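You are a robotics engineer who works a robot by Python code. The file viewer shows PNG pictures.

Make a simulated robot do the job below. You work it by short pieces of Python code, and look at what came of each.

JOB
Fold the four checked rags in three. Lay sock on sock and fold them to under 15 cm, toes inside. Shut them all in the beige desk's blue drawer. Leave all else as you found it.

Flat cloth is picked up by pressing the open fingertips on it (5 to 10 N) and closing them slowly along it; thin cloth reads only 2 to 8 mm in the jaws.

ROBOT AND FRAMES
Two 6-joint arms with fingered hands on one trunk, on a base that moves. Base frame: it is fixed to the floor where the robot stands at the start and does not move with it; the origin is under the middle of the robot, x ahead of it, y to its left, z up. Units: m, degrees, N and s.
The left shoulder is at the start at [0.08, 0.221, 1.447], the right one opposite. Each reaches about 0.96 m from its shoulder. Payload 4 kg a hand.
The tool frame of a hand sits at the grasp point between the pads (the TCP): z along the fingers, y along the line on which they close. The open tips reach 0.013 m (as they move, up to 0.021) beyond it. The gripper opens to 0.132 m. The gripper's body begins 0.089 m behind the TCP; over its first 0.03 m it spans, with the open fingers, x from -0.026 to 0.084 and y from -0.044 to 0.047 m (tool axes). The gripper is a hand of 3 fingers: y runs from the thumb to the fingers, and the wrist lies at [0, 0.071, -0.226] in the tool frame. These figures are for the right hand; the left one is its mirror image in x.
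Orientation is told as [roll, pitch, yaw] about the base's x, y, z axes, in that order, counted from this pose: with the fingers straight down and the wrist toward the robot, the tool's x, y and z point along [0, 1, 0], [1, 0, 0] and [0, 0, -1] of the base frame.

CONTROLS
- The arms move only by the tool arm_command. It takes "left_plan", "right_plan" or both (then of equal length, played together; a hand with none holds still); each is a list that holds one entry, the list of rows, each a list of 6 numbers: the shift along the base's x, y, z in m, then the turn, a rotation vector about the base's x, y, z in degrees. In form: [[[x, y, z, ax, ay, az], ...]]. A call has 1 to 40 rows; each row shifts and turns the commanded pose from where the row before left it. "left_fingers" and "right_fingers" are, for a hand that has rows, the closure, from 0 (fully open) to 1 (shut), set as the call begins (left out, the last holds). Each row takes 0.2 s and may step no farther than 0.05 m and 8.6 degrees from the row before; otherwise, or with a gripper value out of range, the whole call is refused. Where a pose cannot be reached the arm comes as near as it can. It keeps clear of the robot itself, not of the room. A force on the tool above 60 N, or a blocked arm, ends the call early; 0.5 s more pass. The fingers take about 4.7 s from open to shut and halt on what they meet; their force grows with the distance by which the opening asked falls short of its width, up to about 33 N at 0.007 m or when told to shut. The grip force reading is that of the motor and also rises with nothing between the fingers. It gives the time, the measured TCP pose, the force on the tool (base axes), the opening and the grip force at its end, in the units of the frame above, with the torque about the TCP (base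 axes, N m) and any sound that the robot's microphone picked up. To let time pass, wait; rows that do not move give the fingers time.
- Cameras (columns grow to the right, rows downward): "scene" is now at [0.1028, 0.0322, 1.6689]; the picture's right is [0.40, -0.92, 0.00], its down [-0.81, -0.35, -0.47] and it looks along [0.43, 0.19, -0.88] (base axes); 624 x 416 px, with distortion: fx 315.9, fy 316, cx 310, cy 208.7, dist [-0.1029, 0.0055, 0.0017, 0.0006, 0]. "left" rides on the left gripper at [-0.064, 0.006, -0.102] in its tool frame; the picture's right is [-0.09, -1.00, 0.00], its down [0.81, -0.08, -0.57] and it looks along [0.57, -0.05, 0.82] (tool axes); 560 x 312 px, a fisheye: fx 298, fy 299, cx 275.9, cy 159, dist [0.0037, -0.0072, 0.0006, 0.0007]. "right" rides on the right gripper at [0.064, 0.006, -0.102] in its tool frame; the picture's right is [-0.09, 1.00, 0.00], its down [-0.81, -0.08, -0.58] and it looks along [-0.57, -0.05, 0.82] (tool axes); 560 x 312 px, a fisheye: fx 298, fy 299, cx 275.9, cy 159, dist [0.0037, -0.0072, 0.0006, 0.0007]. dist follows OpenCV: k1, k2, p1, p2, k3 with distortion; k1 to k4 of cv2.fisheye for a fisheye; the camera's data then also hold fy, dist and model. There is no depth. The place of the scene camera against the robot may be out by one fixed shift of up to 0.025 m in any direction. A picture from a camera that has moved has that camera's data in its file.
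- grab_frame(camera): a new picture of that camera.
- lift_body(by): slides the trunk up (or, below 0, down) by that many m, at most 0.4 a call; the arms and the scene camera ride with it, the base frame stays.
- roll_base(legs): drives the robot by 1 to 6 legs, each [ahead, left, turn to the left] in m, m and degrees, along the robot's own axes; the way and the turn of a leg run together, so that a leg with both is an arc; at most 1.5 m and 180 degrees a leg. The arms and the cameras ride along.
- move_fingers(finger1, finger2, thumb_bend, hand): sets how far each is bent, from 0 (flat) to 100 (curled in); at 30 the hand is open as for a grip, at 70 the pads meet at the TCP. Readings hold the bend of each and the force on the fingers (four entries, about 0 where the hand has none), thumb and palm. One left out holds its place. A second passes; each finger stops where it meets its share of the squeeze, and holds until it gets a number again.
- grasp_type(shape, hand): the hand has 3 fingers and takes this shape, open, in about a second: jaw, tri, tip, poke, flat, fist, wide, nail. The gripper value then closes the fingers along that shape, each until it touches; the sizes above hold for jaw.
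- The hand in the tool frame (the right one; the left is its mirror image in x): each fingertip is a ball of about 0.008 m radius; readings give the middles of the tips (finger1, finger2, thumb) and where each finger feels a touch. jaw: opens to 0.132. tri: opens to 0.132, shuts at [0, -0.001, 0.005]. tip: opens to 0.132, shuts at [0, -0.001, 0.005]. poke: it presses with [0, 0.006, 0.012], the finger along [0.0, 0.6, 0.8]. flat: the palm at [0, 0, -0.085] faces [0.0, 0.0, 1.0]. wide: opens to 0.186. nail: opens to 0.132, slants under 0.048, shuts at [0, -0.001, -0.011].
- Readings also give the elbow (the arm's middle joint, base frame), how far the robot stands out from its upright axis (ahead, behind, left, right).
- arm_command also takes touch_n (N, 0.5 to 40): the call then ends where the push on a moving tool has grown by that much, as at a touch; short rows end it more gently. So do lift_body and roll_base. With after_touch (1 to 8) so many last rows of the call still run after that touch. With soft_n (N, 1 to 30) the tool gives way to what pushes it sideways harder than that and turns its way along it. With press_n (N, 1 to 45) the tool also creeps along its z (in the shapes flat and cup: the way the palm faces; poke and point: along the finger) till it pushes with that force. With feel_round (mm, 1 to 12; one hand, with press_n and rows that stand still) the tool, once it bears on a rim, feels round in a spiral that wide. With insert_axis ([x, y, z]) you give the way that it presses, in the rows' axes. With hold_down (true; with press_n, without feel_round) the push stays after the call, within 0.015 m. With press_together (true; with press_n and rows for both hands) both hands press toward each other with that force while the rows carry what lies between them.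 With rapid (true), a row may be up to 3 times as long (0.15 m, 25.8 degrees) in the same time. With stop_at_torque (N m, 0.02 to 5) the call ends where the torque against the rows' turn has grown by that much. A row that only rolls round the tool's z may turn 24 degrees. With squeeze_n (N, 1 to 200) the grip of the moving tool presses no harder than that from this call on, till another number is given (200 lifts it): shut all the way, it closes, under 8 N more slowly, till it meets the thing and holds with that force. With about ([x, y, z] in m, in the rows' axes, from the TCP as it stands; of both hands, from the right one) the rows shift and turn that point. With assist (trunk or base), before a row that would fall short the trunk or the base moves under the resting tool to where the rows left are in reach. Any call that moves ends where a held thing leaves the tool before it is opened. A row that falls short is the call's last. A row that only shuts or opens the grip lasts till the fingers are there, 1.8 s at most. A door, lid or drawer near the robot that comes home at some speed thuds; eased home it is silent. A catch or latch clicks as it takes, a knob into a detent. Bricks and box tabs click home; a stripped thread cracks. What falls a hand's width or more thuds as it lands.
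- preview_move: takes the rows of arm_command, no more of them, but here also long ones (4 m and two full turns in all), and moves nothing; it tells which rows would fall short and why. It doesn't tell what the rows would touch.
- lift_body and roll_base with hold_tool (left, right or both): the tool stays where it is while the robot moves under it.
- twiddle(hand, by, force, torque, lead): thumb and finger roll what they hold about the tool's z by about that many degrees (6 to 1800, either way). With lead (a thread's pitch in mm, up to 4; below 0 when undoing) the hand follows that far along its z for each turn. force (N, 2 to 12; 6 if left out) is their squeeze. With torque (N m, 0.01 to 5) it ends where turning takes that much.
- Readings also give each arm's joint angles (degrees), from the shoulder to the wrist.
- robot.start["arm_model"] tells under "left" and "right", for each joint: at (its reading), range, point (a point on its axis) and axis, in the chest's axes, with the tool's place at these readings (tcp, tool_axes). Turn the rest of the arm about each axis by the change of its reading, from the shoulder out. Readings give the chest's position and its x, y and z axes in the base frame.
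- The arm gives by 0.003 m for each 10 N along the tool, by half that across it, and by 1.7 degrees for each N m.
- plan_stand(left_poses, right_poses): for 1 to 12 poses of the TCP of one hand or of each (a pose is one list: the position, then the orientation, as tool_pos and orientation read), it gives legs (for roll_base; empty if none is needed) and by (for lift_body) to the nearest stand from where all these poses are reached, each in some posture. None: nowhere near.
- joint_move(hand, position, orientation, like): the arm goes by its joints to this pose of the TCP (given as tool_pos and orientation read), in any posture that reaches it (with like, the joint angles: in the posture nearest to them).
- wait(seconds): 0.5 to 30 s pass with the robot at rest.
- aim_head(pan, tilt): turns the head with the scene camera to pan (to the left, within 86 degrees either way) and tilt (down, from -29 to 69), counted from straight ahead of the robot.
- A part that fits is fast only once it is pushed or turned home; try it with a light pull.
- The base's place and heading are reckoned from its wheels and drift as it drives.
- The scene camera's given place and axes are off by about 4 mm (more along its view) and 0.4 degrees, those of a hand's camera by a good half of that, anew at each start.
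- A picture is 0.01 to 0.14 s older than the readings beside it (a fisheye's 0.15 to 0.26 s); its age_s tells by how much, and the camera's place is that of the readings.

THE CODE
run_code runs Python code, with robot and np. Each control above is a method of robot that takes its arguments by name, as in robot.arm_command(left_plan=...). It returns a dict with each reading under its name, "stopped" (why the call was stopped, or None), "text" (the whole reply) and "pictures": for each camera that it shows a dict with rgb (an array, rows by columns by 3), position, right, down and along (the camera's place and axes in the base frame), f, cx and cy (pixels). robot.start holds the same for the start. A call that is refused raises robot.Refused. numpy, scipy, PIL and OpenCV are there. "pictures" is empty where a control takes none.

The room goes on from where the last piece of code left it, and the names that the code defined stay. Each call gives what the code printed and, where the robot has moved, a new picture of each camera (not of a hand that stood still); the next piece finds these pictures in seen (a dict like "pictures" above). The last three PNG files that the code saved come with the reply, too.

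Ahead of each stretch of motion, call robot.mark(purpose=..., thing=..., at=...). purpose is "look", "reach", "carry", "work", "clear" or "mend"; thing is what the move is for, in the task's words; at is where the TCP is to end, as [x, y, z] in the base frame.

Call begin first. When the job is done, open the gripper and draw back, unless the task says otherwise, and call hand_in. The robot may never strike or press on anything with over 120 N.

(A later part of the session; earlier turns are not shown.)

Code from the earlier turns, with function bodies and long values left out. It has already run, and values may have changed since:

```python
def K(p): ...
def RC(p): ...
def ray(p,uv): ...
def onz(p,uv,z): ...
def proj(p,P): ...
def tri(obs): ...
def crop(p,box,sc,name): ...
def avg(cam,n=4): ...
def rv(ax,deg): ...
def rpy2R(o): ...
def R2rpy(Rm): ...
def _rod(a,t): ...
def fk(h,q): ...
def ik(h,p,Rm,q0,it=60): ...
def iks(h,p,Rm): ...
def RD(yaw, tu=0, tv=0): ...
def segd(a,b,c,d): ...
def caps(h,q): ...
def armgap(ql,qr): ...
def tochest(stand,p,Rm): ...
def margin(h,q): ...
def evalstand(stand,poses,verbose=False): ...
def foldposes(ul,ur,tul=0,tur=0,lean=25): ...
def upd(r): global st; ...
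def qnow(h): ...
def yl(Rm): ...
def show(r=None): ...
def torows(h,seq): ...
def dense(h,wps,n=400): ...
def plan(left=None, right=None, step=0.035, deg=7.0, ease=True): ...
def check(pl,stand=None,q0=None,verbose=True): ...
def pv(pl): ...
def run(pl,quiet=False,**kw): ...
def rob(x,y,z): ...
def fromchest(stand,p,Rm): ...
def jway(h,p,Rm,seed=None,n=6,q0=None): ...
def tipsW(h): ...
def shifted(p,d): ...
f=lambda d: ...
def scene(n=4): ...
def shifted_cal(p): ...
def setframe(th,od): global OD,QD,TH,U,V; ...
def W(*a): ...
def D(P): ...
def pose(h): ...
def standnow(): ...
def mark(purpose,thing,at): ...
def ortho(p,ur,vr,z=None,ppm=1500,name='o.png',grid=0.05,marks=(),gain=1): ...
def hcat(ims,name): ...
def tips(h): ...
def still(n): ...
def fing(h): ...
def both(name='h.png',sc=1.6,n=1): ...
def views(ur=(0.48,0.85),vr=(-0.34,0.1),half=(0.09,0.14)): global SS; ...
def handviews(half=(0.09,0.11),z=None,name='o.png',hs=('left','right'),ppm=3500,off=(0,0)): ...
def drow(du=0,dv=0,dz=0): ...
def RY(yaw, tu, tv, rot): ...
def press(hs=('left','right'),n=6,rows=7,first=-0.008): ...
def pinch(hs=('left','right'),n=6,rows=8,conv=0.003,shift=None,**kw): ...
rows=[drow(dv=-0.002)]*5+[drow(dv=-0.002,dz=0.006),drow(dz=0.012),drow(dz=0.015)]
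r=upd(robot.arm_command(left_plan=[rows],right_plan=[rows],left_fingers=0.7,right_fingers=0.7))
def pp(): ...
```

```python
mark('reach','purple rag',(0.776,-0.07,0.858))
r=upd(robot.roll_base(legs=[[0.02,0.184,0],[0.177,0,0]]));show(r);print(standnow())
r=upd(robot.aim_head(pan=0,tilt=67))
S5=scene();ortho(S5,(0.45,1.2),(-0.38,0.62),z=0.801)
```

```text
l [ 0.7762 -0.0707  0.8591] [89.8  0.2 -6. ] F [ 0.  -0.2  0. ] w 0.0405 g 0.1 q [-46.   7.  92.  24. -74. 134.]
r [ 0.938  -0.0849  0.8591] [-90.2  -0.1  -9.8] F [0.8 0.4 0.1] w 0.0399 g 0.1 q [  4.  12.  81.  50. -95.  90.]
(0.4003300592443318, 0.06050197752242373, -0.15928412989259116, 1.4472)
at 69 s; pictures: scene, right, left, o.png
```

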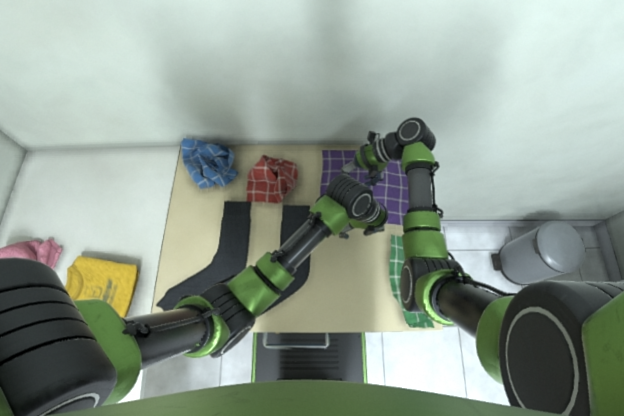

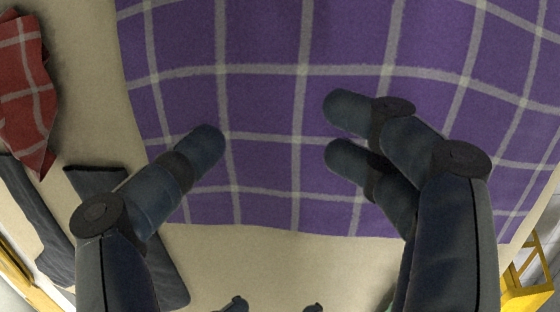

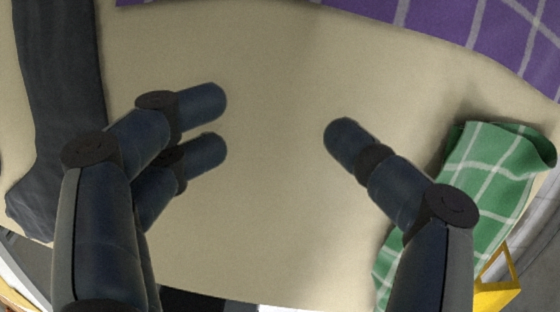

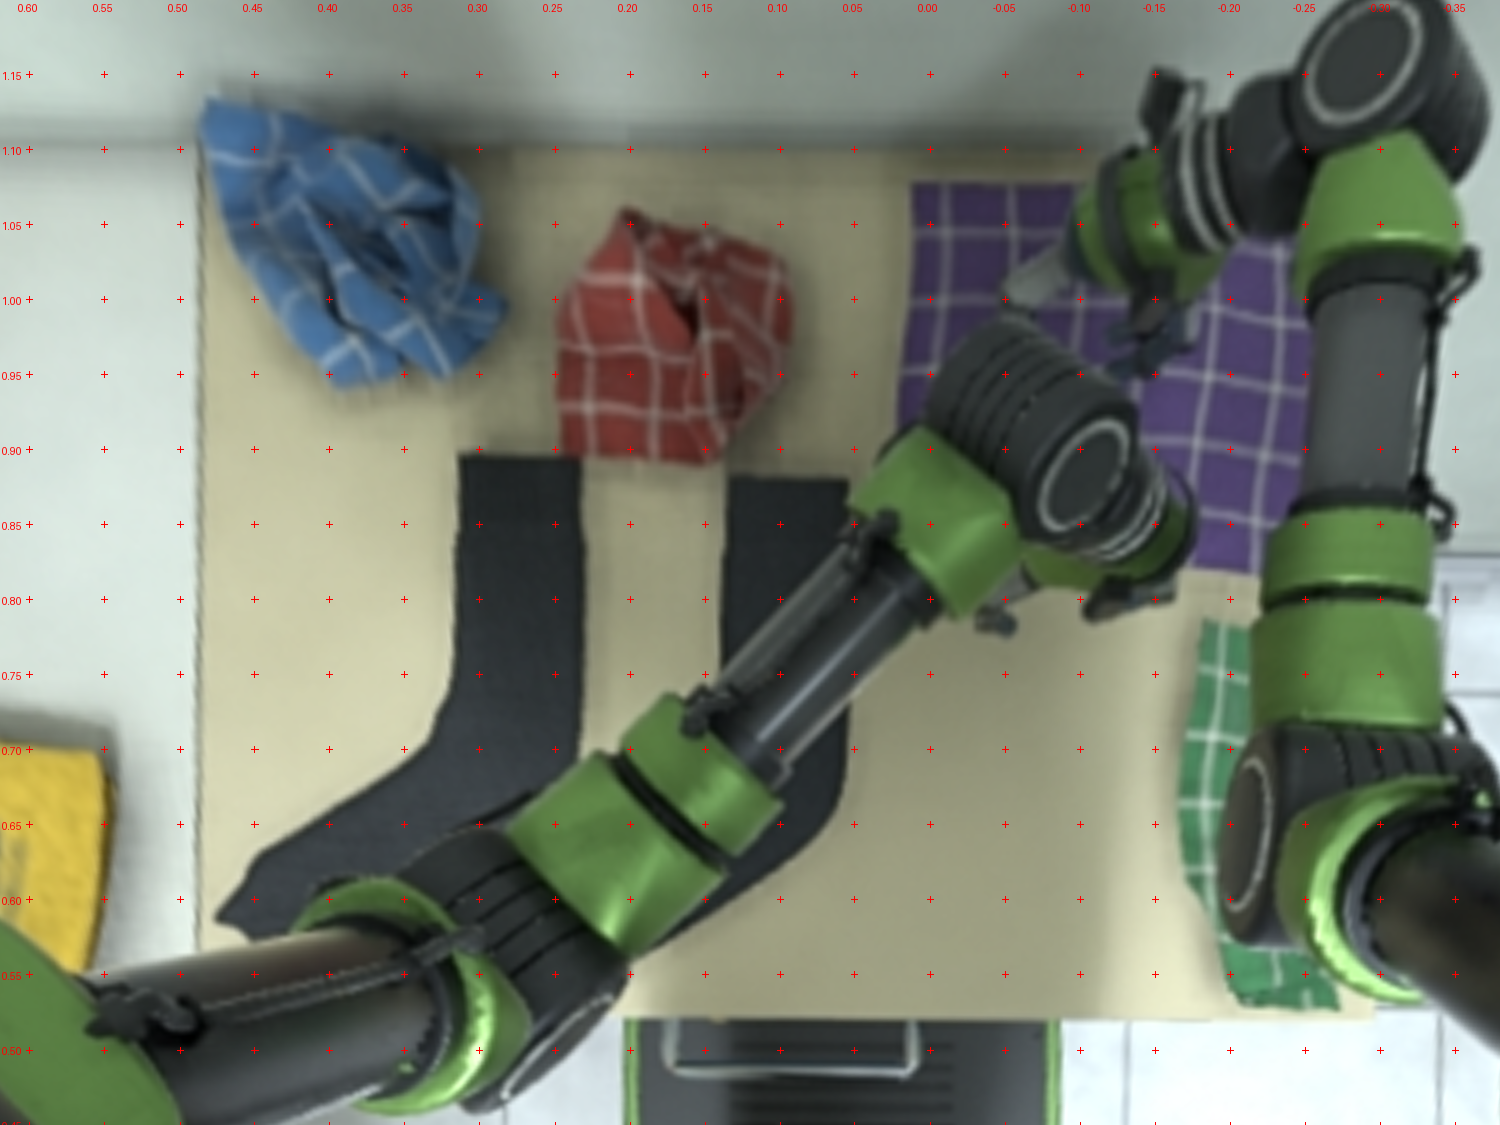

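```python
pl=plan(left=[((0.835,-0.15,0.856),RD(88,0,-1)),((0.858,-0.177,0.83),RD(86,0,0.5))],right=[((0.998,-0.163,0.856),RD(-92,-6,-2)),((1.02,-0.191,0.83),RD(-94,-8,1.5))],step=0.025,deg=4)
q,e,g=check(pl);r=pv(pl)
if 'every row' in r['text']:
    mark('reach','purple rag, one-third line',(0.858,-0.177,0.815));r=run(pl,left_fingers=0.735,right_fingers=0.735)
    press();fing('left');fing('right')
    mark('work','purple rag, pinch a ridge',(0.858,-0.177,0.815));pinch(rows=9,conv=0.002,squeeze_n=12);both();handviews(half=(0.08,0.22),ppm=2000,off=(0,0.07))
```

```text
rows 7 {'left': {'margin': 39, 'err': 0.0, 'jump': 9, 'q': [-45.0, 28.0, 56.0, 35.0, -59.0, 119.0]}, 'right': {'margin': 20, 'err': 0.0002, 'jump': 5, 'q': [10.0, 22.0, 65.0, 40.0, -85.0, 77.0]}} gap 0.016 max u 1.091
every row is in reach
left fingertips at the last pose, as now bent (base frame): [[0.864, 0.181, 0.825], [0.841, 0.174, 0.825], [0.869, 0.123, 0.826]]
right fingertips at the last pose, as now bent (base frame): [[1.037, 0.174, 0.827], [1.014, 0.167, 0.824], [1.009, 0.225, 0.826]]
l [ 0.8576 -0.1766  0.8299] [86.2 -0.3  0.4] F [ 0.1 -0.   0.7] w 0.0342 g 0.1 q [-45.  27.  57.  34. -59. 120.]
r [ 1.0195 -0.1906  0.8303] [-94.   -7.8   1.5] F [-0.5 -0.2  0.1] w 0.034 g 0.1 q [ 10.  22.  66.  40. -86.  78.]
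l [ 0.8575 -0.1768  0.8151] [86.2 -0.3  0.3] F [-0.1  0.7  5.3] w 0.0349 g 0.1 q [-45.  28.  52.  35. -56. 118.]
r [ 1.021  -0.1905  0.8156] [-93.9  -7.8   1.4] F [-0.3 -0.3  5.7] w 0.0353 g 0.0 q [ 10.  23.  61.  40. -83.  76.]
l tips [[-0.0116, 0.0251, 0.0053], [0.0122, 0.0254, 0.0046], [-0.0002, -0.0262, 0.0046]] ff [0.0, 0.1, 0.0, 0.0, 0.0, 0.0] bend [60.0, 59.0, 60.0]
r tips [[0.0119, 0.0268, 0.006], [-0.0128, 0.0255, 0.0053], [-0.0004, -0.0261, 0.0038]] ff [0.1, 0.5, 0.0, 0.0, 0.3, 0.0] bend [59.0, 60.0, 59.0]
l [ 0.8602 -0.1775  0.815 ] [86.2 -0.3  0.6] F [-0.5 -0.7  5.7] w 0.0 g 12.0 q [-45.  29.  52.  36. -56. 117.]
r [ 1.0196 -0.19    0.8161] [-93.9  -7.9   1.4] F [ 0.4 -0.5  5.7] w 0.0 g 12.4 q [ 10.  22.  62.  40. -84.  76.]
at 78 s; pictures: scene, right, left, h.png, o.png
```

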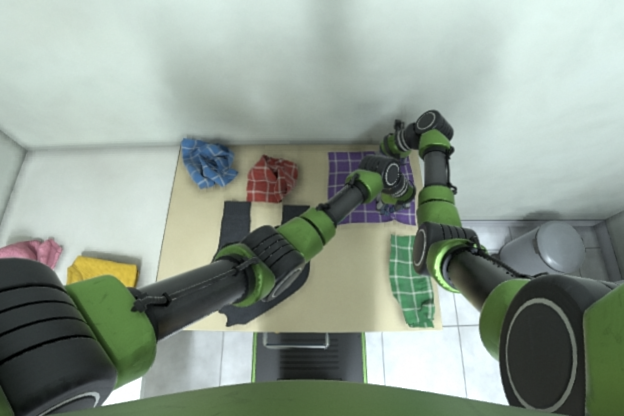

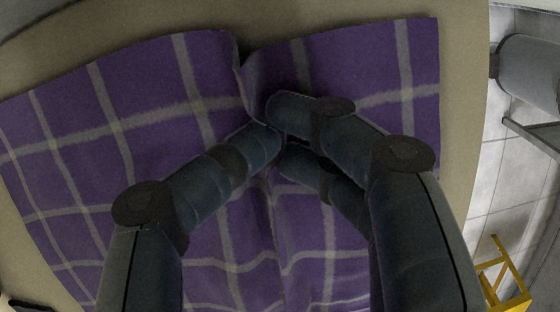

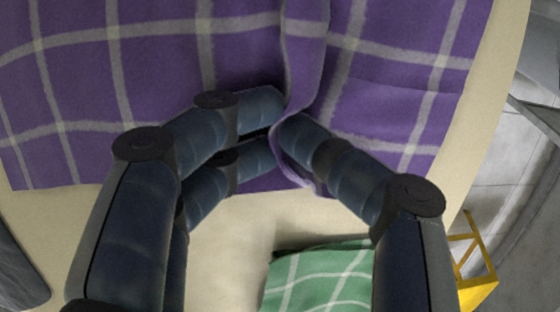

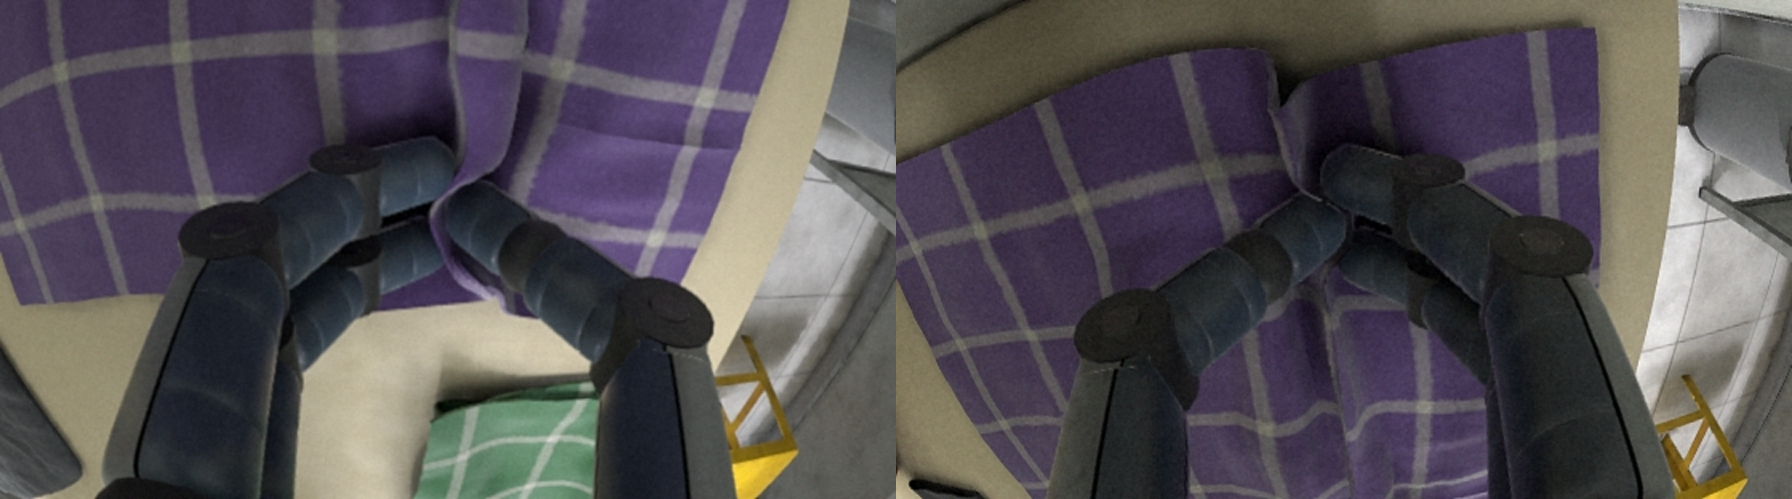

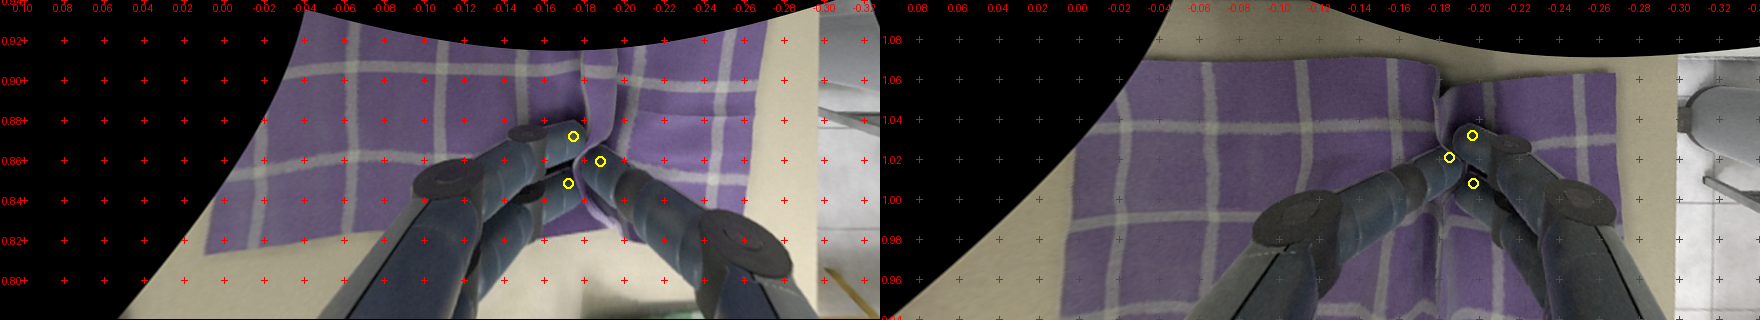

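```python
pl=plan(left=[((0.860,-0.165,0.85),RD(86,-3,3)),((0.860,-0.115,0.887),RD(87,-7,8)),((0.860,-0.06,0.865),RD(88,-8,14)),((0.859,-0.011,0.827),RD(88,-6,20))],
        right=[((1.020,-0.177,0.85),RD(-94,-10,3)),((1.021,-0.125,0.887),RD(-93,-12,8)),((1.022,-0.068,0.865),RD(-92,-12,14)),((1.022,-0.018,0.827),RD(-92,-10,20))],step=0.015,deg=4)
q,e,g=check(pl);r=pv(pl)
if 'every row' in r['text']:
    mark('work','purple rag, fold in three',(0.859,-0.011,0.825));r=run(pl);both();handviews(half=(0.09,0.12),ppm=3200,off=(0,-0.04),z=0.805)
```

```text
rows 17 {'left': {'margin': 50, 'err': 0.0001, 'jump': 6, 'q': [-22.0, 2.0, 85.0, 59.0, -65.0, 93.0]}, 'right': {'margin': 28, 'err': 0.0, 'jump': 4, 'q': [-17.0, 24.0, 63.0, 18.0, -72.0, 100.0]}} gap 0.014 max u 1.090
every row is in reach
left fingertips at the last pose, as now bent (base frame): [[0.811, 0.314, 0.819], [0.789, 0.305, 0.816], [0.805, 0.297, 0.824]]
right fingertips at the last pose, as now bent (base frame): [[0.97, 0.356, 0.822], [0.948, 0.346, 0.821], [0.955, 0.362, 0.819]]
l [ 0.8585 -0.0097  0.8241] [87.8 -5.8 20.1] F [ 1.7 -0.9  0.8] w 0.0 g 12.4 q [-22.   2.  84.  59. -65.  93.]
r [ 1.0206 -0.0176  0.8249] [-91.9 -10.   20.1] F [-3.5 -1.5  0.3] w 0.0 g 12.6 q [-17.  23.  63.  17. -72. 100.]
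at 82 s; pictures: scene, right, left, h.png, o.png
```

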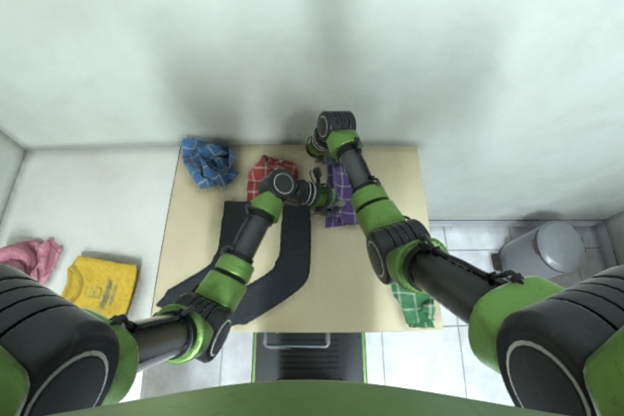

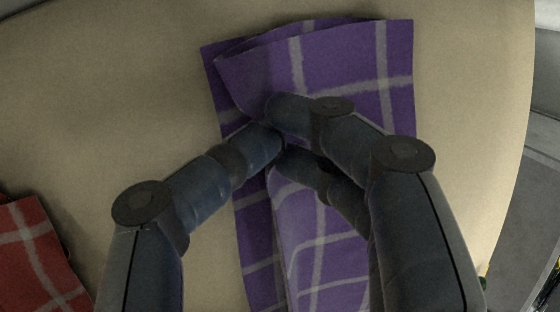

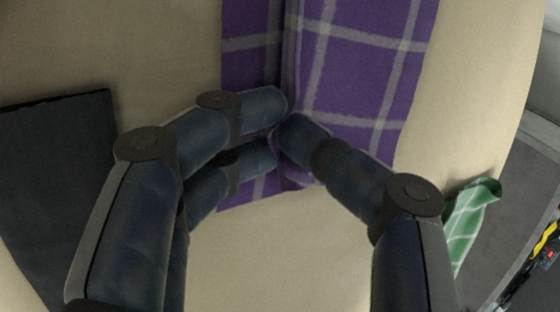

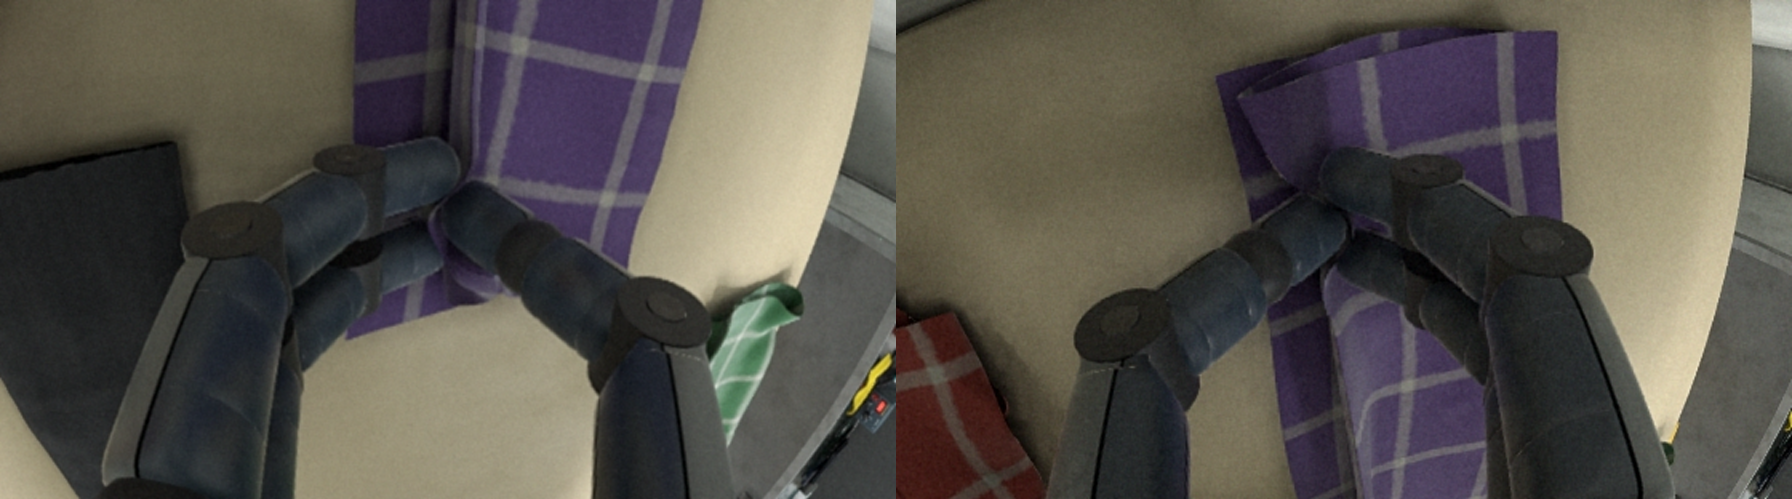

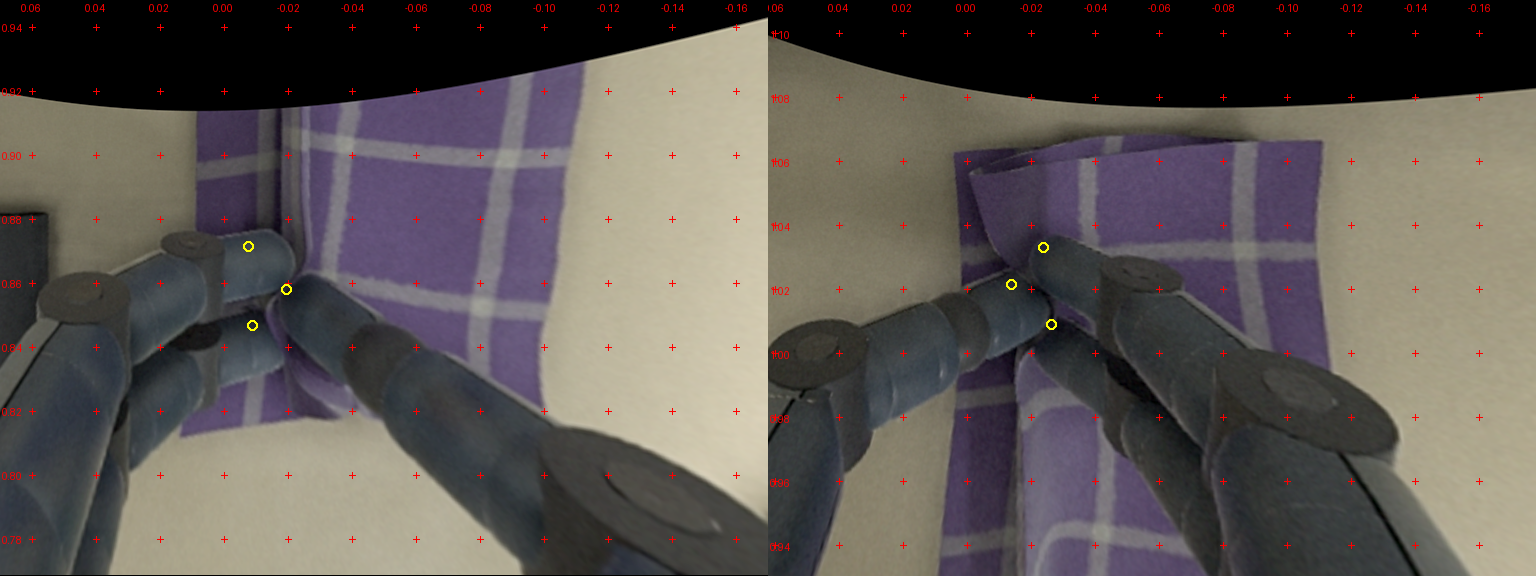

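```python
rows=[drow(dv=0.004,du=0.0005),drow(dv=0.003)];rowsr=[drow(dv=0.004,du=-0.001),drow(dv=0.003)]
r=upd(robot.arm_command(left_plan=[rows],right_plan=[rowsr]))
mark('clear','purple rag',(0.85,0.02,0.87))
rows=[drow(dv=0.003,dz=0.001)]*4+[drow(dv=0.004,dz=0.004),drow(dv=0.004,dz=0.012),drow(dv=0.004,dz=0.02),drow(dv=0.002,dz=0.012)]
r=upd(robot.arm_command(left_plan=[rows],right_plan=[rows],left_fingers=0.735,right_fingers=0.735));show(r);both();handviews(half=(0.11,0.12),ppm=3000,off=(-0.02,-0.06),z=0.805)
```

```text
l [0.8594 0.0229 0.876 ] [87.8 -5.8 20. ] F [-0.9 -0.5  0.1] w 0.0349 g 0.0 q [-18.  -1.  96.  57. -74.  98.]
r [1.0203 0.0142 0.8767] [-91.9 -10.1  20.1] F [-1.3 -1.4 -0.7] w 0.0374 g 0.0 q [-20.  24.  71.  16. -79. 106.]
at 86 s; pictures: scene, right, left, h.png, o.png
```

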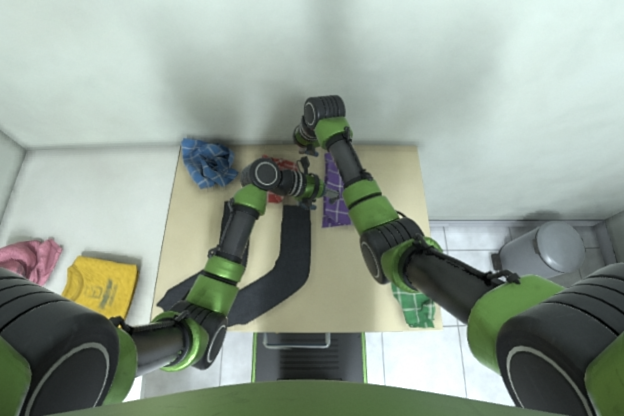

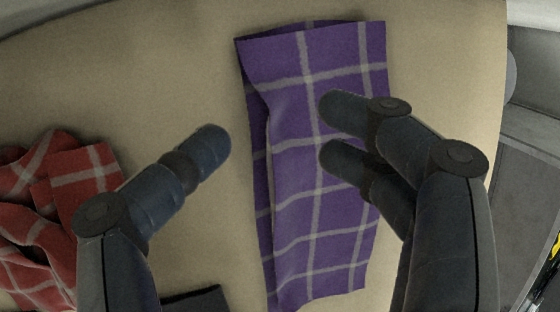

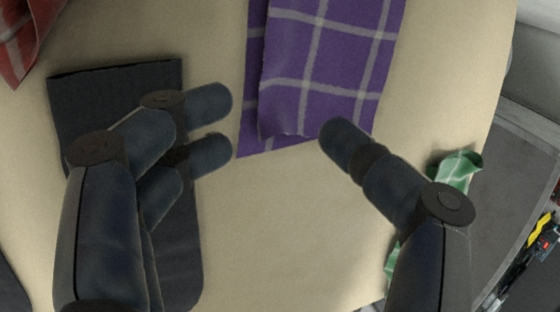

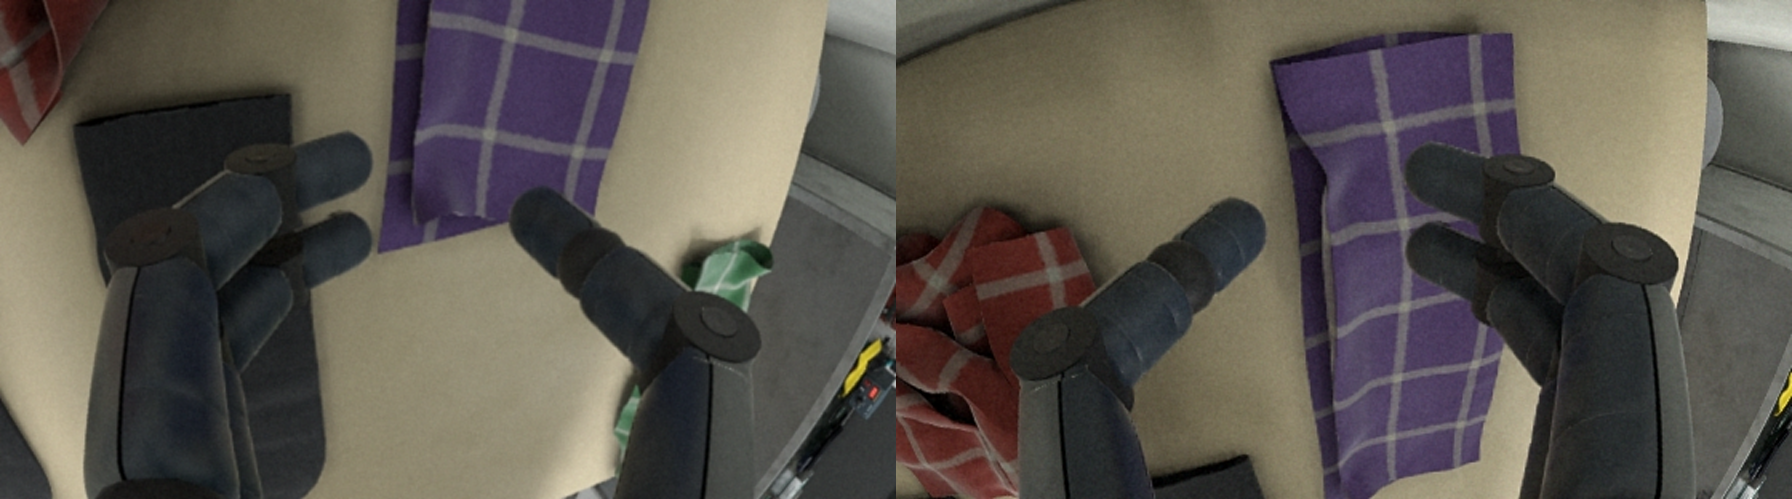

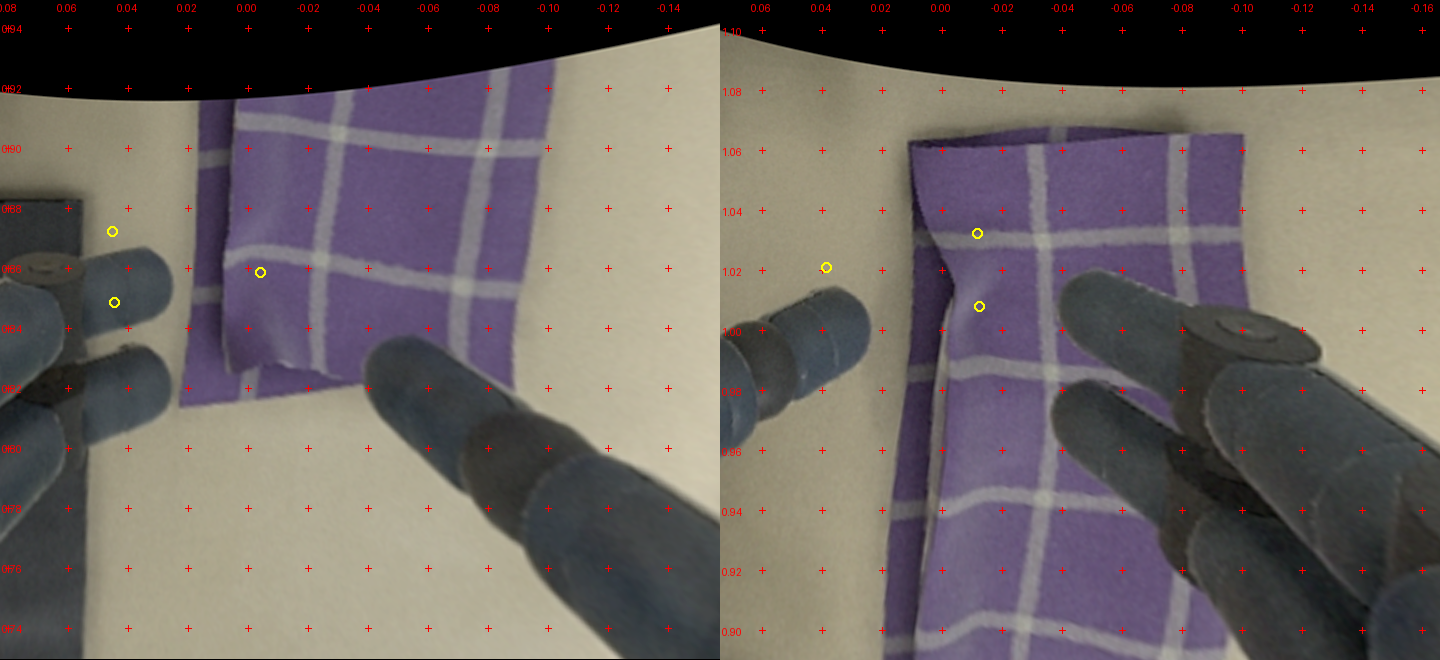

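```python
pl=plan(left=[((0.90,0.12,0.935),RD(92,-3,10)),((0.985,0.27,0.945),RD(100,-5,0))],right=[((0.93,-0.12,0.90),RD(-92,-14,10)),((0.765,-0.22,0.875),RD(-92,-20,3.5))],step=0.035,deg=5)
q,e,g=check(pl);r=pv(pl)
if 'every row' in r['text']:
    mark('reach','green rag, far end; red rag',(0.765,-0.22,0.875));r=run(pl,right_fingers=0.55,left_fingers=0.78);both(n=3)
    S6=scene();ortho(S6,(0.45,1.2),(-0.38,0.62),z=0.803,name='s.png')
    hcat([ortho(avg('right',3),(0.5,0.82),(-0.32,-0.12),z=0.806,name=None,ppm=3000,grid=0.02)],'o.png')
```

```text
rows 12 {'left': {'margin': 17, 'err': 0.0, 'jump': 4, 'q': [7.0, 16.0, 92.0, 41.0, -98.0, 101.0]}, 'right': {'margin': 17, 'err': 0.0, 'jump': 8, 'q': [30.0, -22.0, 119.0, 42.0, -98.0, 60.0]}} gap 0.016 max u 1.081
every row is in reach
left fingertips at the last pose, as now bent (base frame): [[0.813, 0.642, 0.941], [0.793, 0.629, 0.939], [0.83, 0.59, 0.941]]
right fingertips at the last pose, as now bent (base frame): [[0.811, 0.057, 0.875], [0.79, 0.049, 0.867], [0.782, 0.103, 0.87]]
l [0.985  0.2699 0.945 ] [99.9 -5.  -0.2] F [-0.1 -0.7  0.4] w 0.029 g 0.0 q [  7.  16.  93.  41. -98. 101.]
r [ 0.7657 -0.2195  0.875 ] [-92.1 -20.    3.5] F [ 0.3 -0.4 -0.1] w 0.0592 g 0.2 q [ 30. -22. 119.  42. -98.  60.]
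at 89 s; pictures: scene, right, left, h.png, s.png, o.png
```

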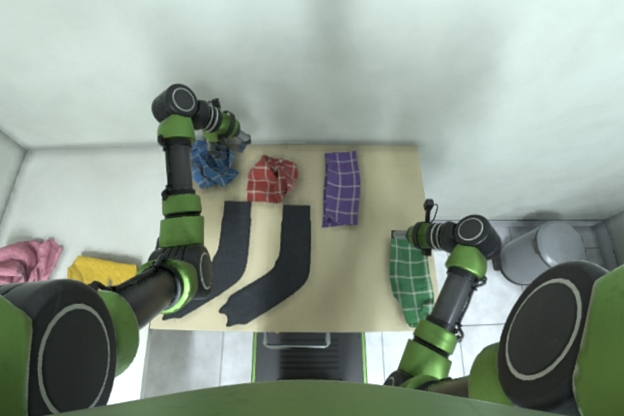

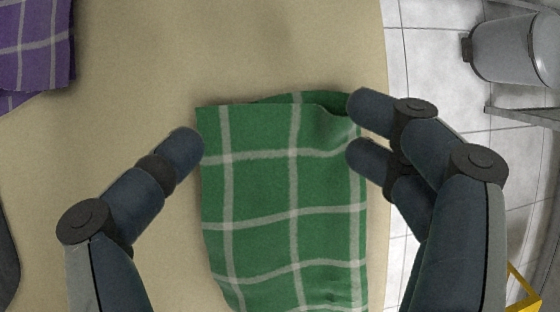

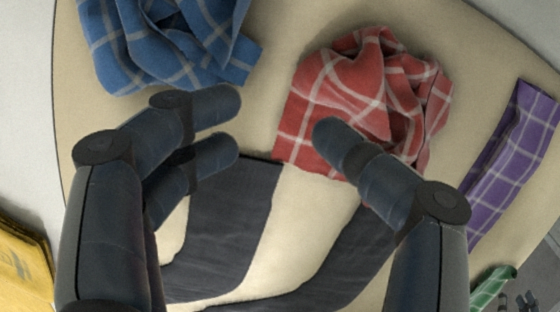

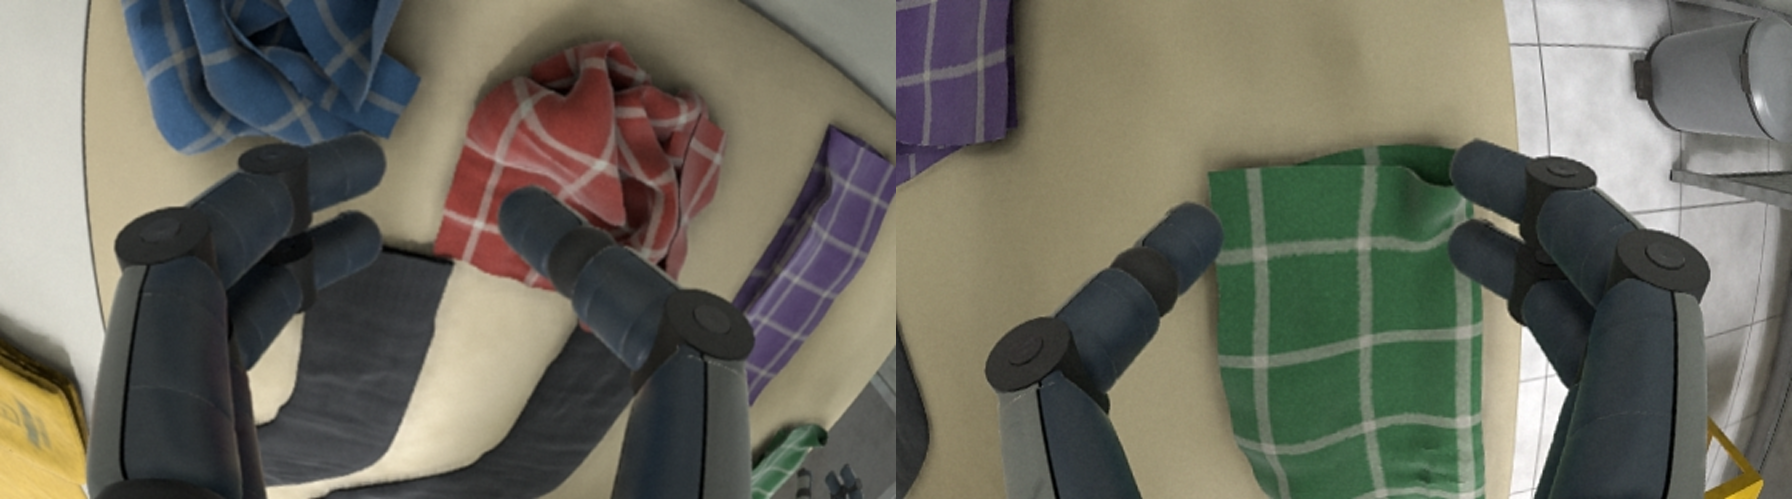

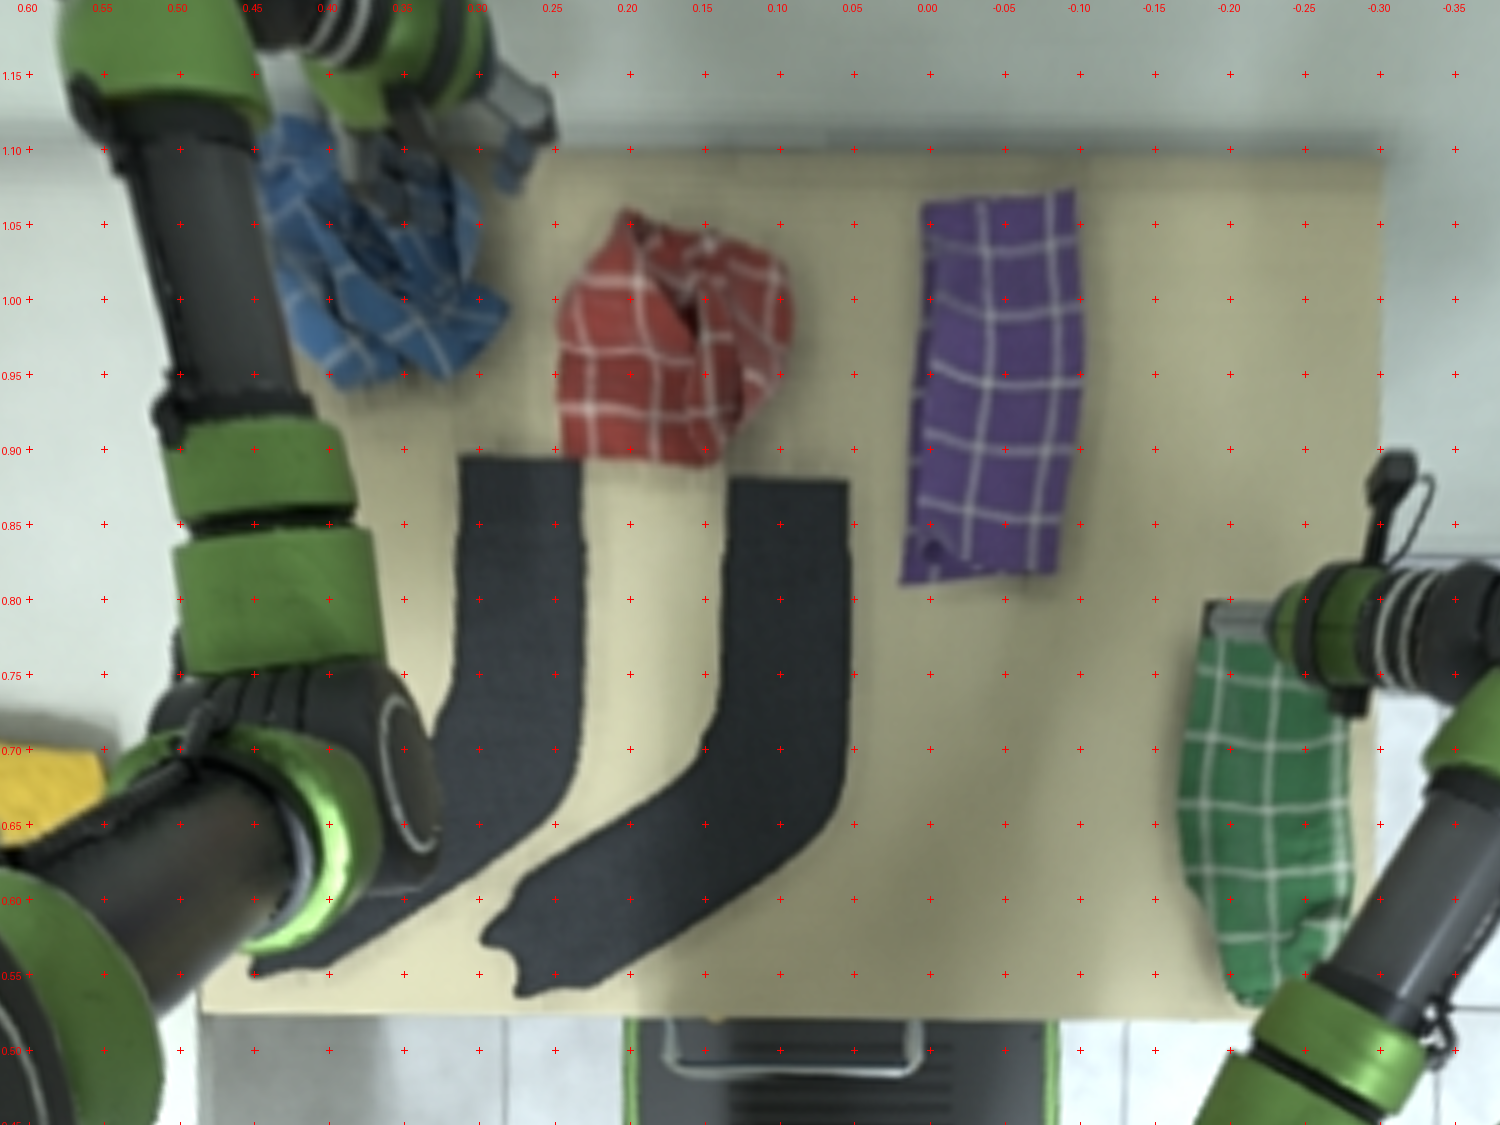

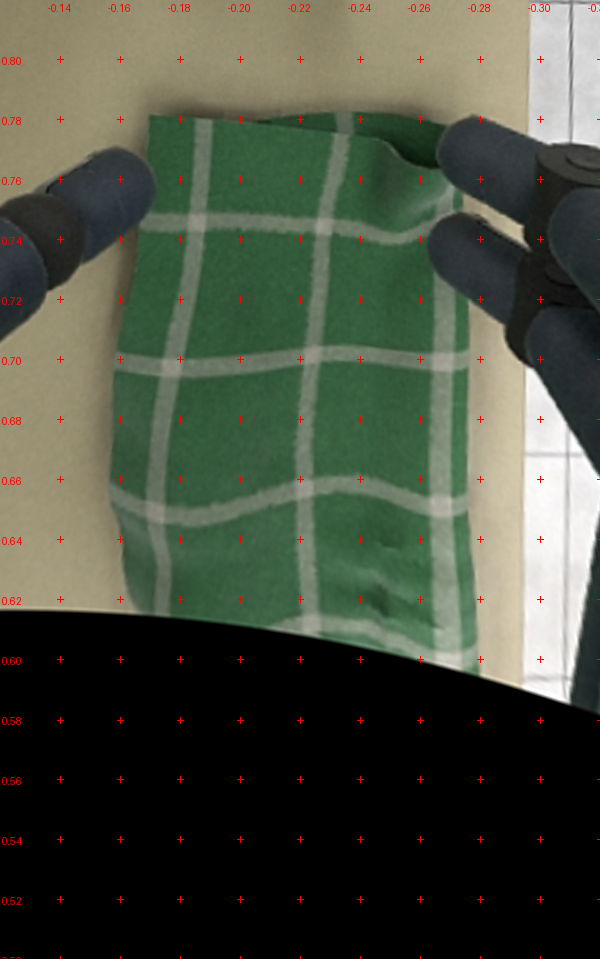

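```python
R6=avg('right',3);L6=avg('left',4)
def fromortho(p,u,v,z): return proj(p,W(u,v,z))[0]
def tri_o(a,za,pa,b,zb,pb):
    X,e=tri([(pa,fromortho(pa,*a,za)),(pb,fromortho(pb,*b,zb))]);return D(X).round(4),e
for a,b in(((0.746,-0.186),(0.749,-0.192)),((0.698,-0.177),(0.707,-0.188)),((0.648,-0.172),(0.663,-0.182)),((0.701,-0.224),(0.705,-0.228)),((0.657,-0.222),(0.662,-0.226)),((0.70,-0.267),(0.702,-0.274)),((0.651,-0.267),(0.661,-0.276))):
    print(tri_o(a,0.806,R6,b,0.803,S6))
crop(L6,(255,10,475,210),6,'l.png');crop(S6,(180,130,310,215),11,'s.png');crop(S6,(380,225,445,335),9,'a.png')
```

```text
(array([ 0.7468, -0.1882,  0.8131]), [0.0012, 0.0012])
(array([ 0.7038, -0.1817,  0.8201]), [0.0018, 0.0018])
(array([ 0.6597, -0.1764,  0.8217]), [0.0005, 0.0005])
(array([ 0.7032, -0.2246,  0.8114]), [0.0008, 0.0008])
(array([ 0.6605, -0.2226,  0.8114]), [0.0007, 0.0007])
(array([ 0.7007, -0.2689,  0.8092]), [0.0027, 0.0027])
(array([ 0.6584, -0.2672,  0.8175]), [0.0031, 0.0031])
at 89 s; pictures: l.png, s.png, a.png
```

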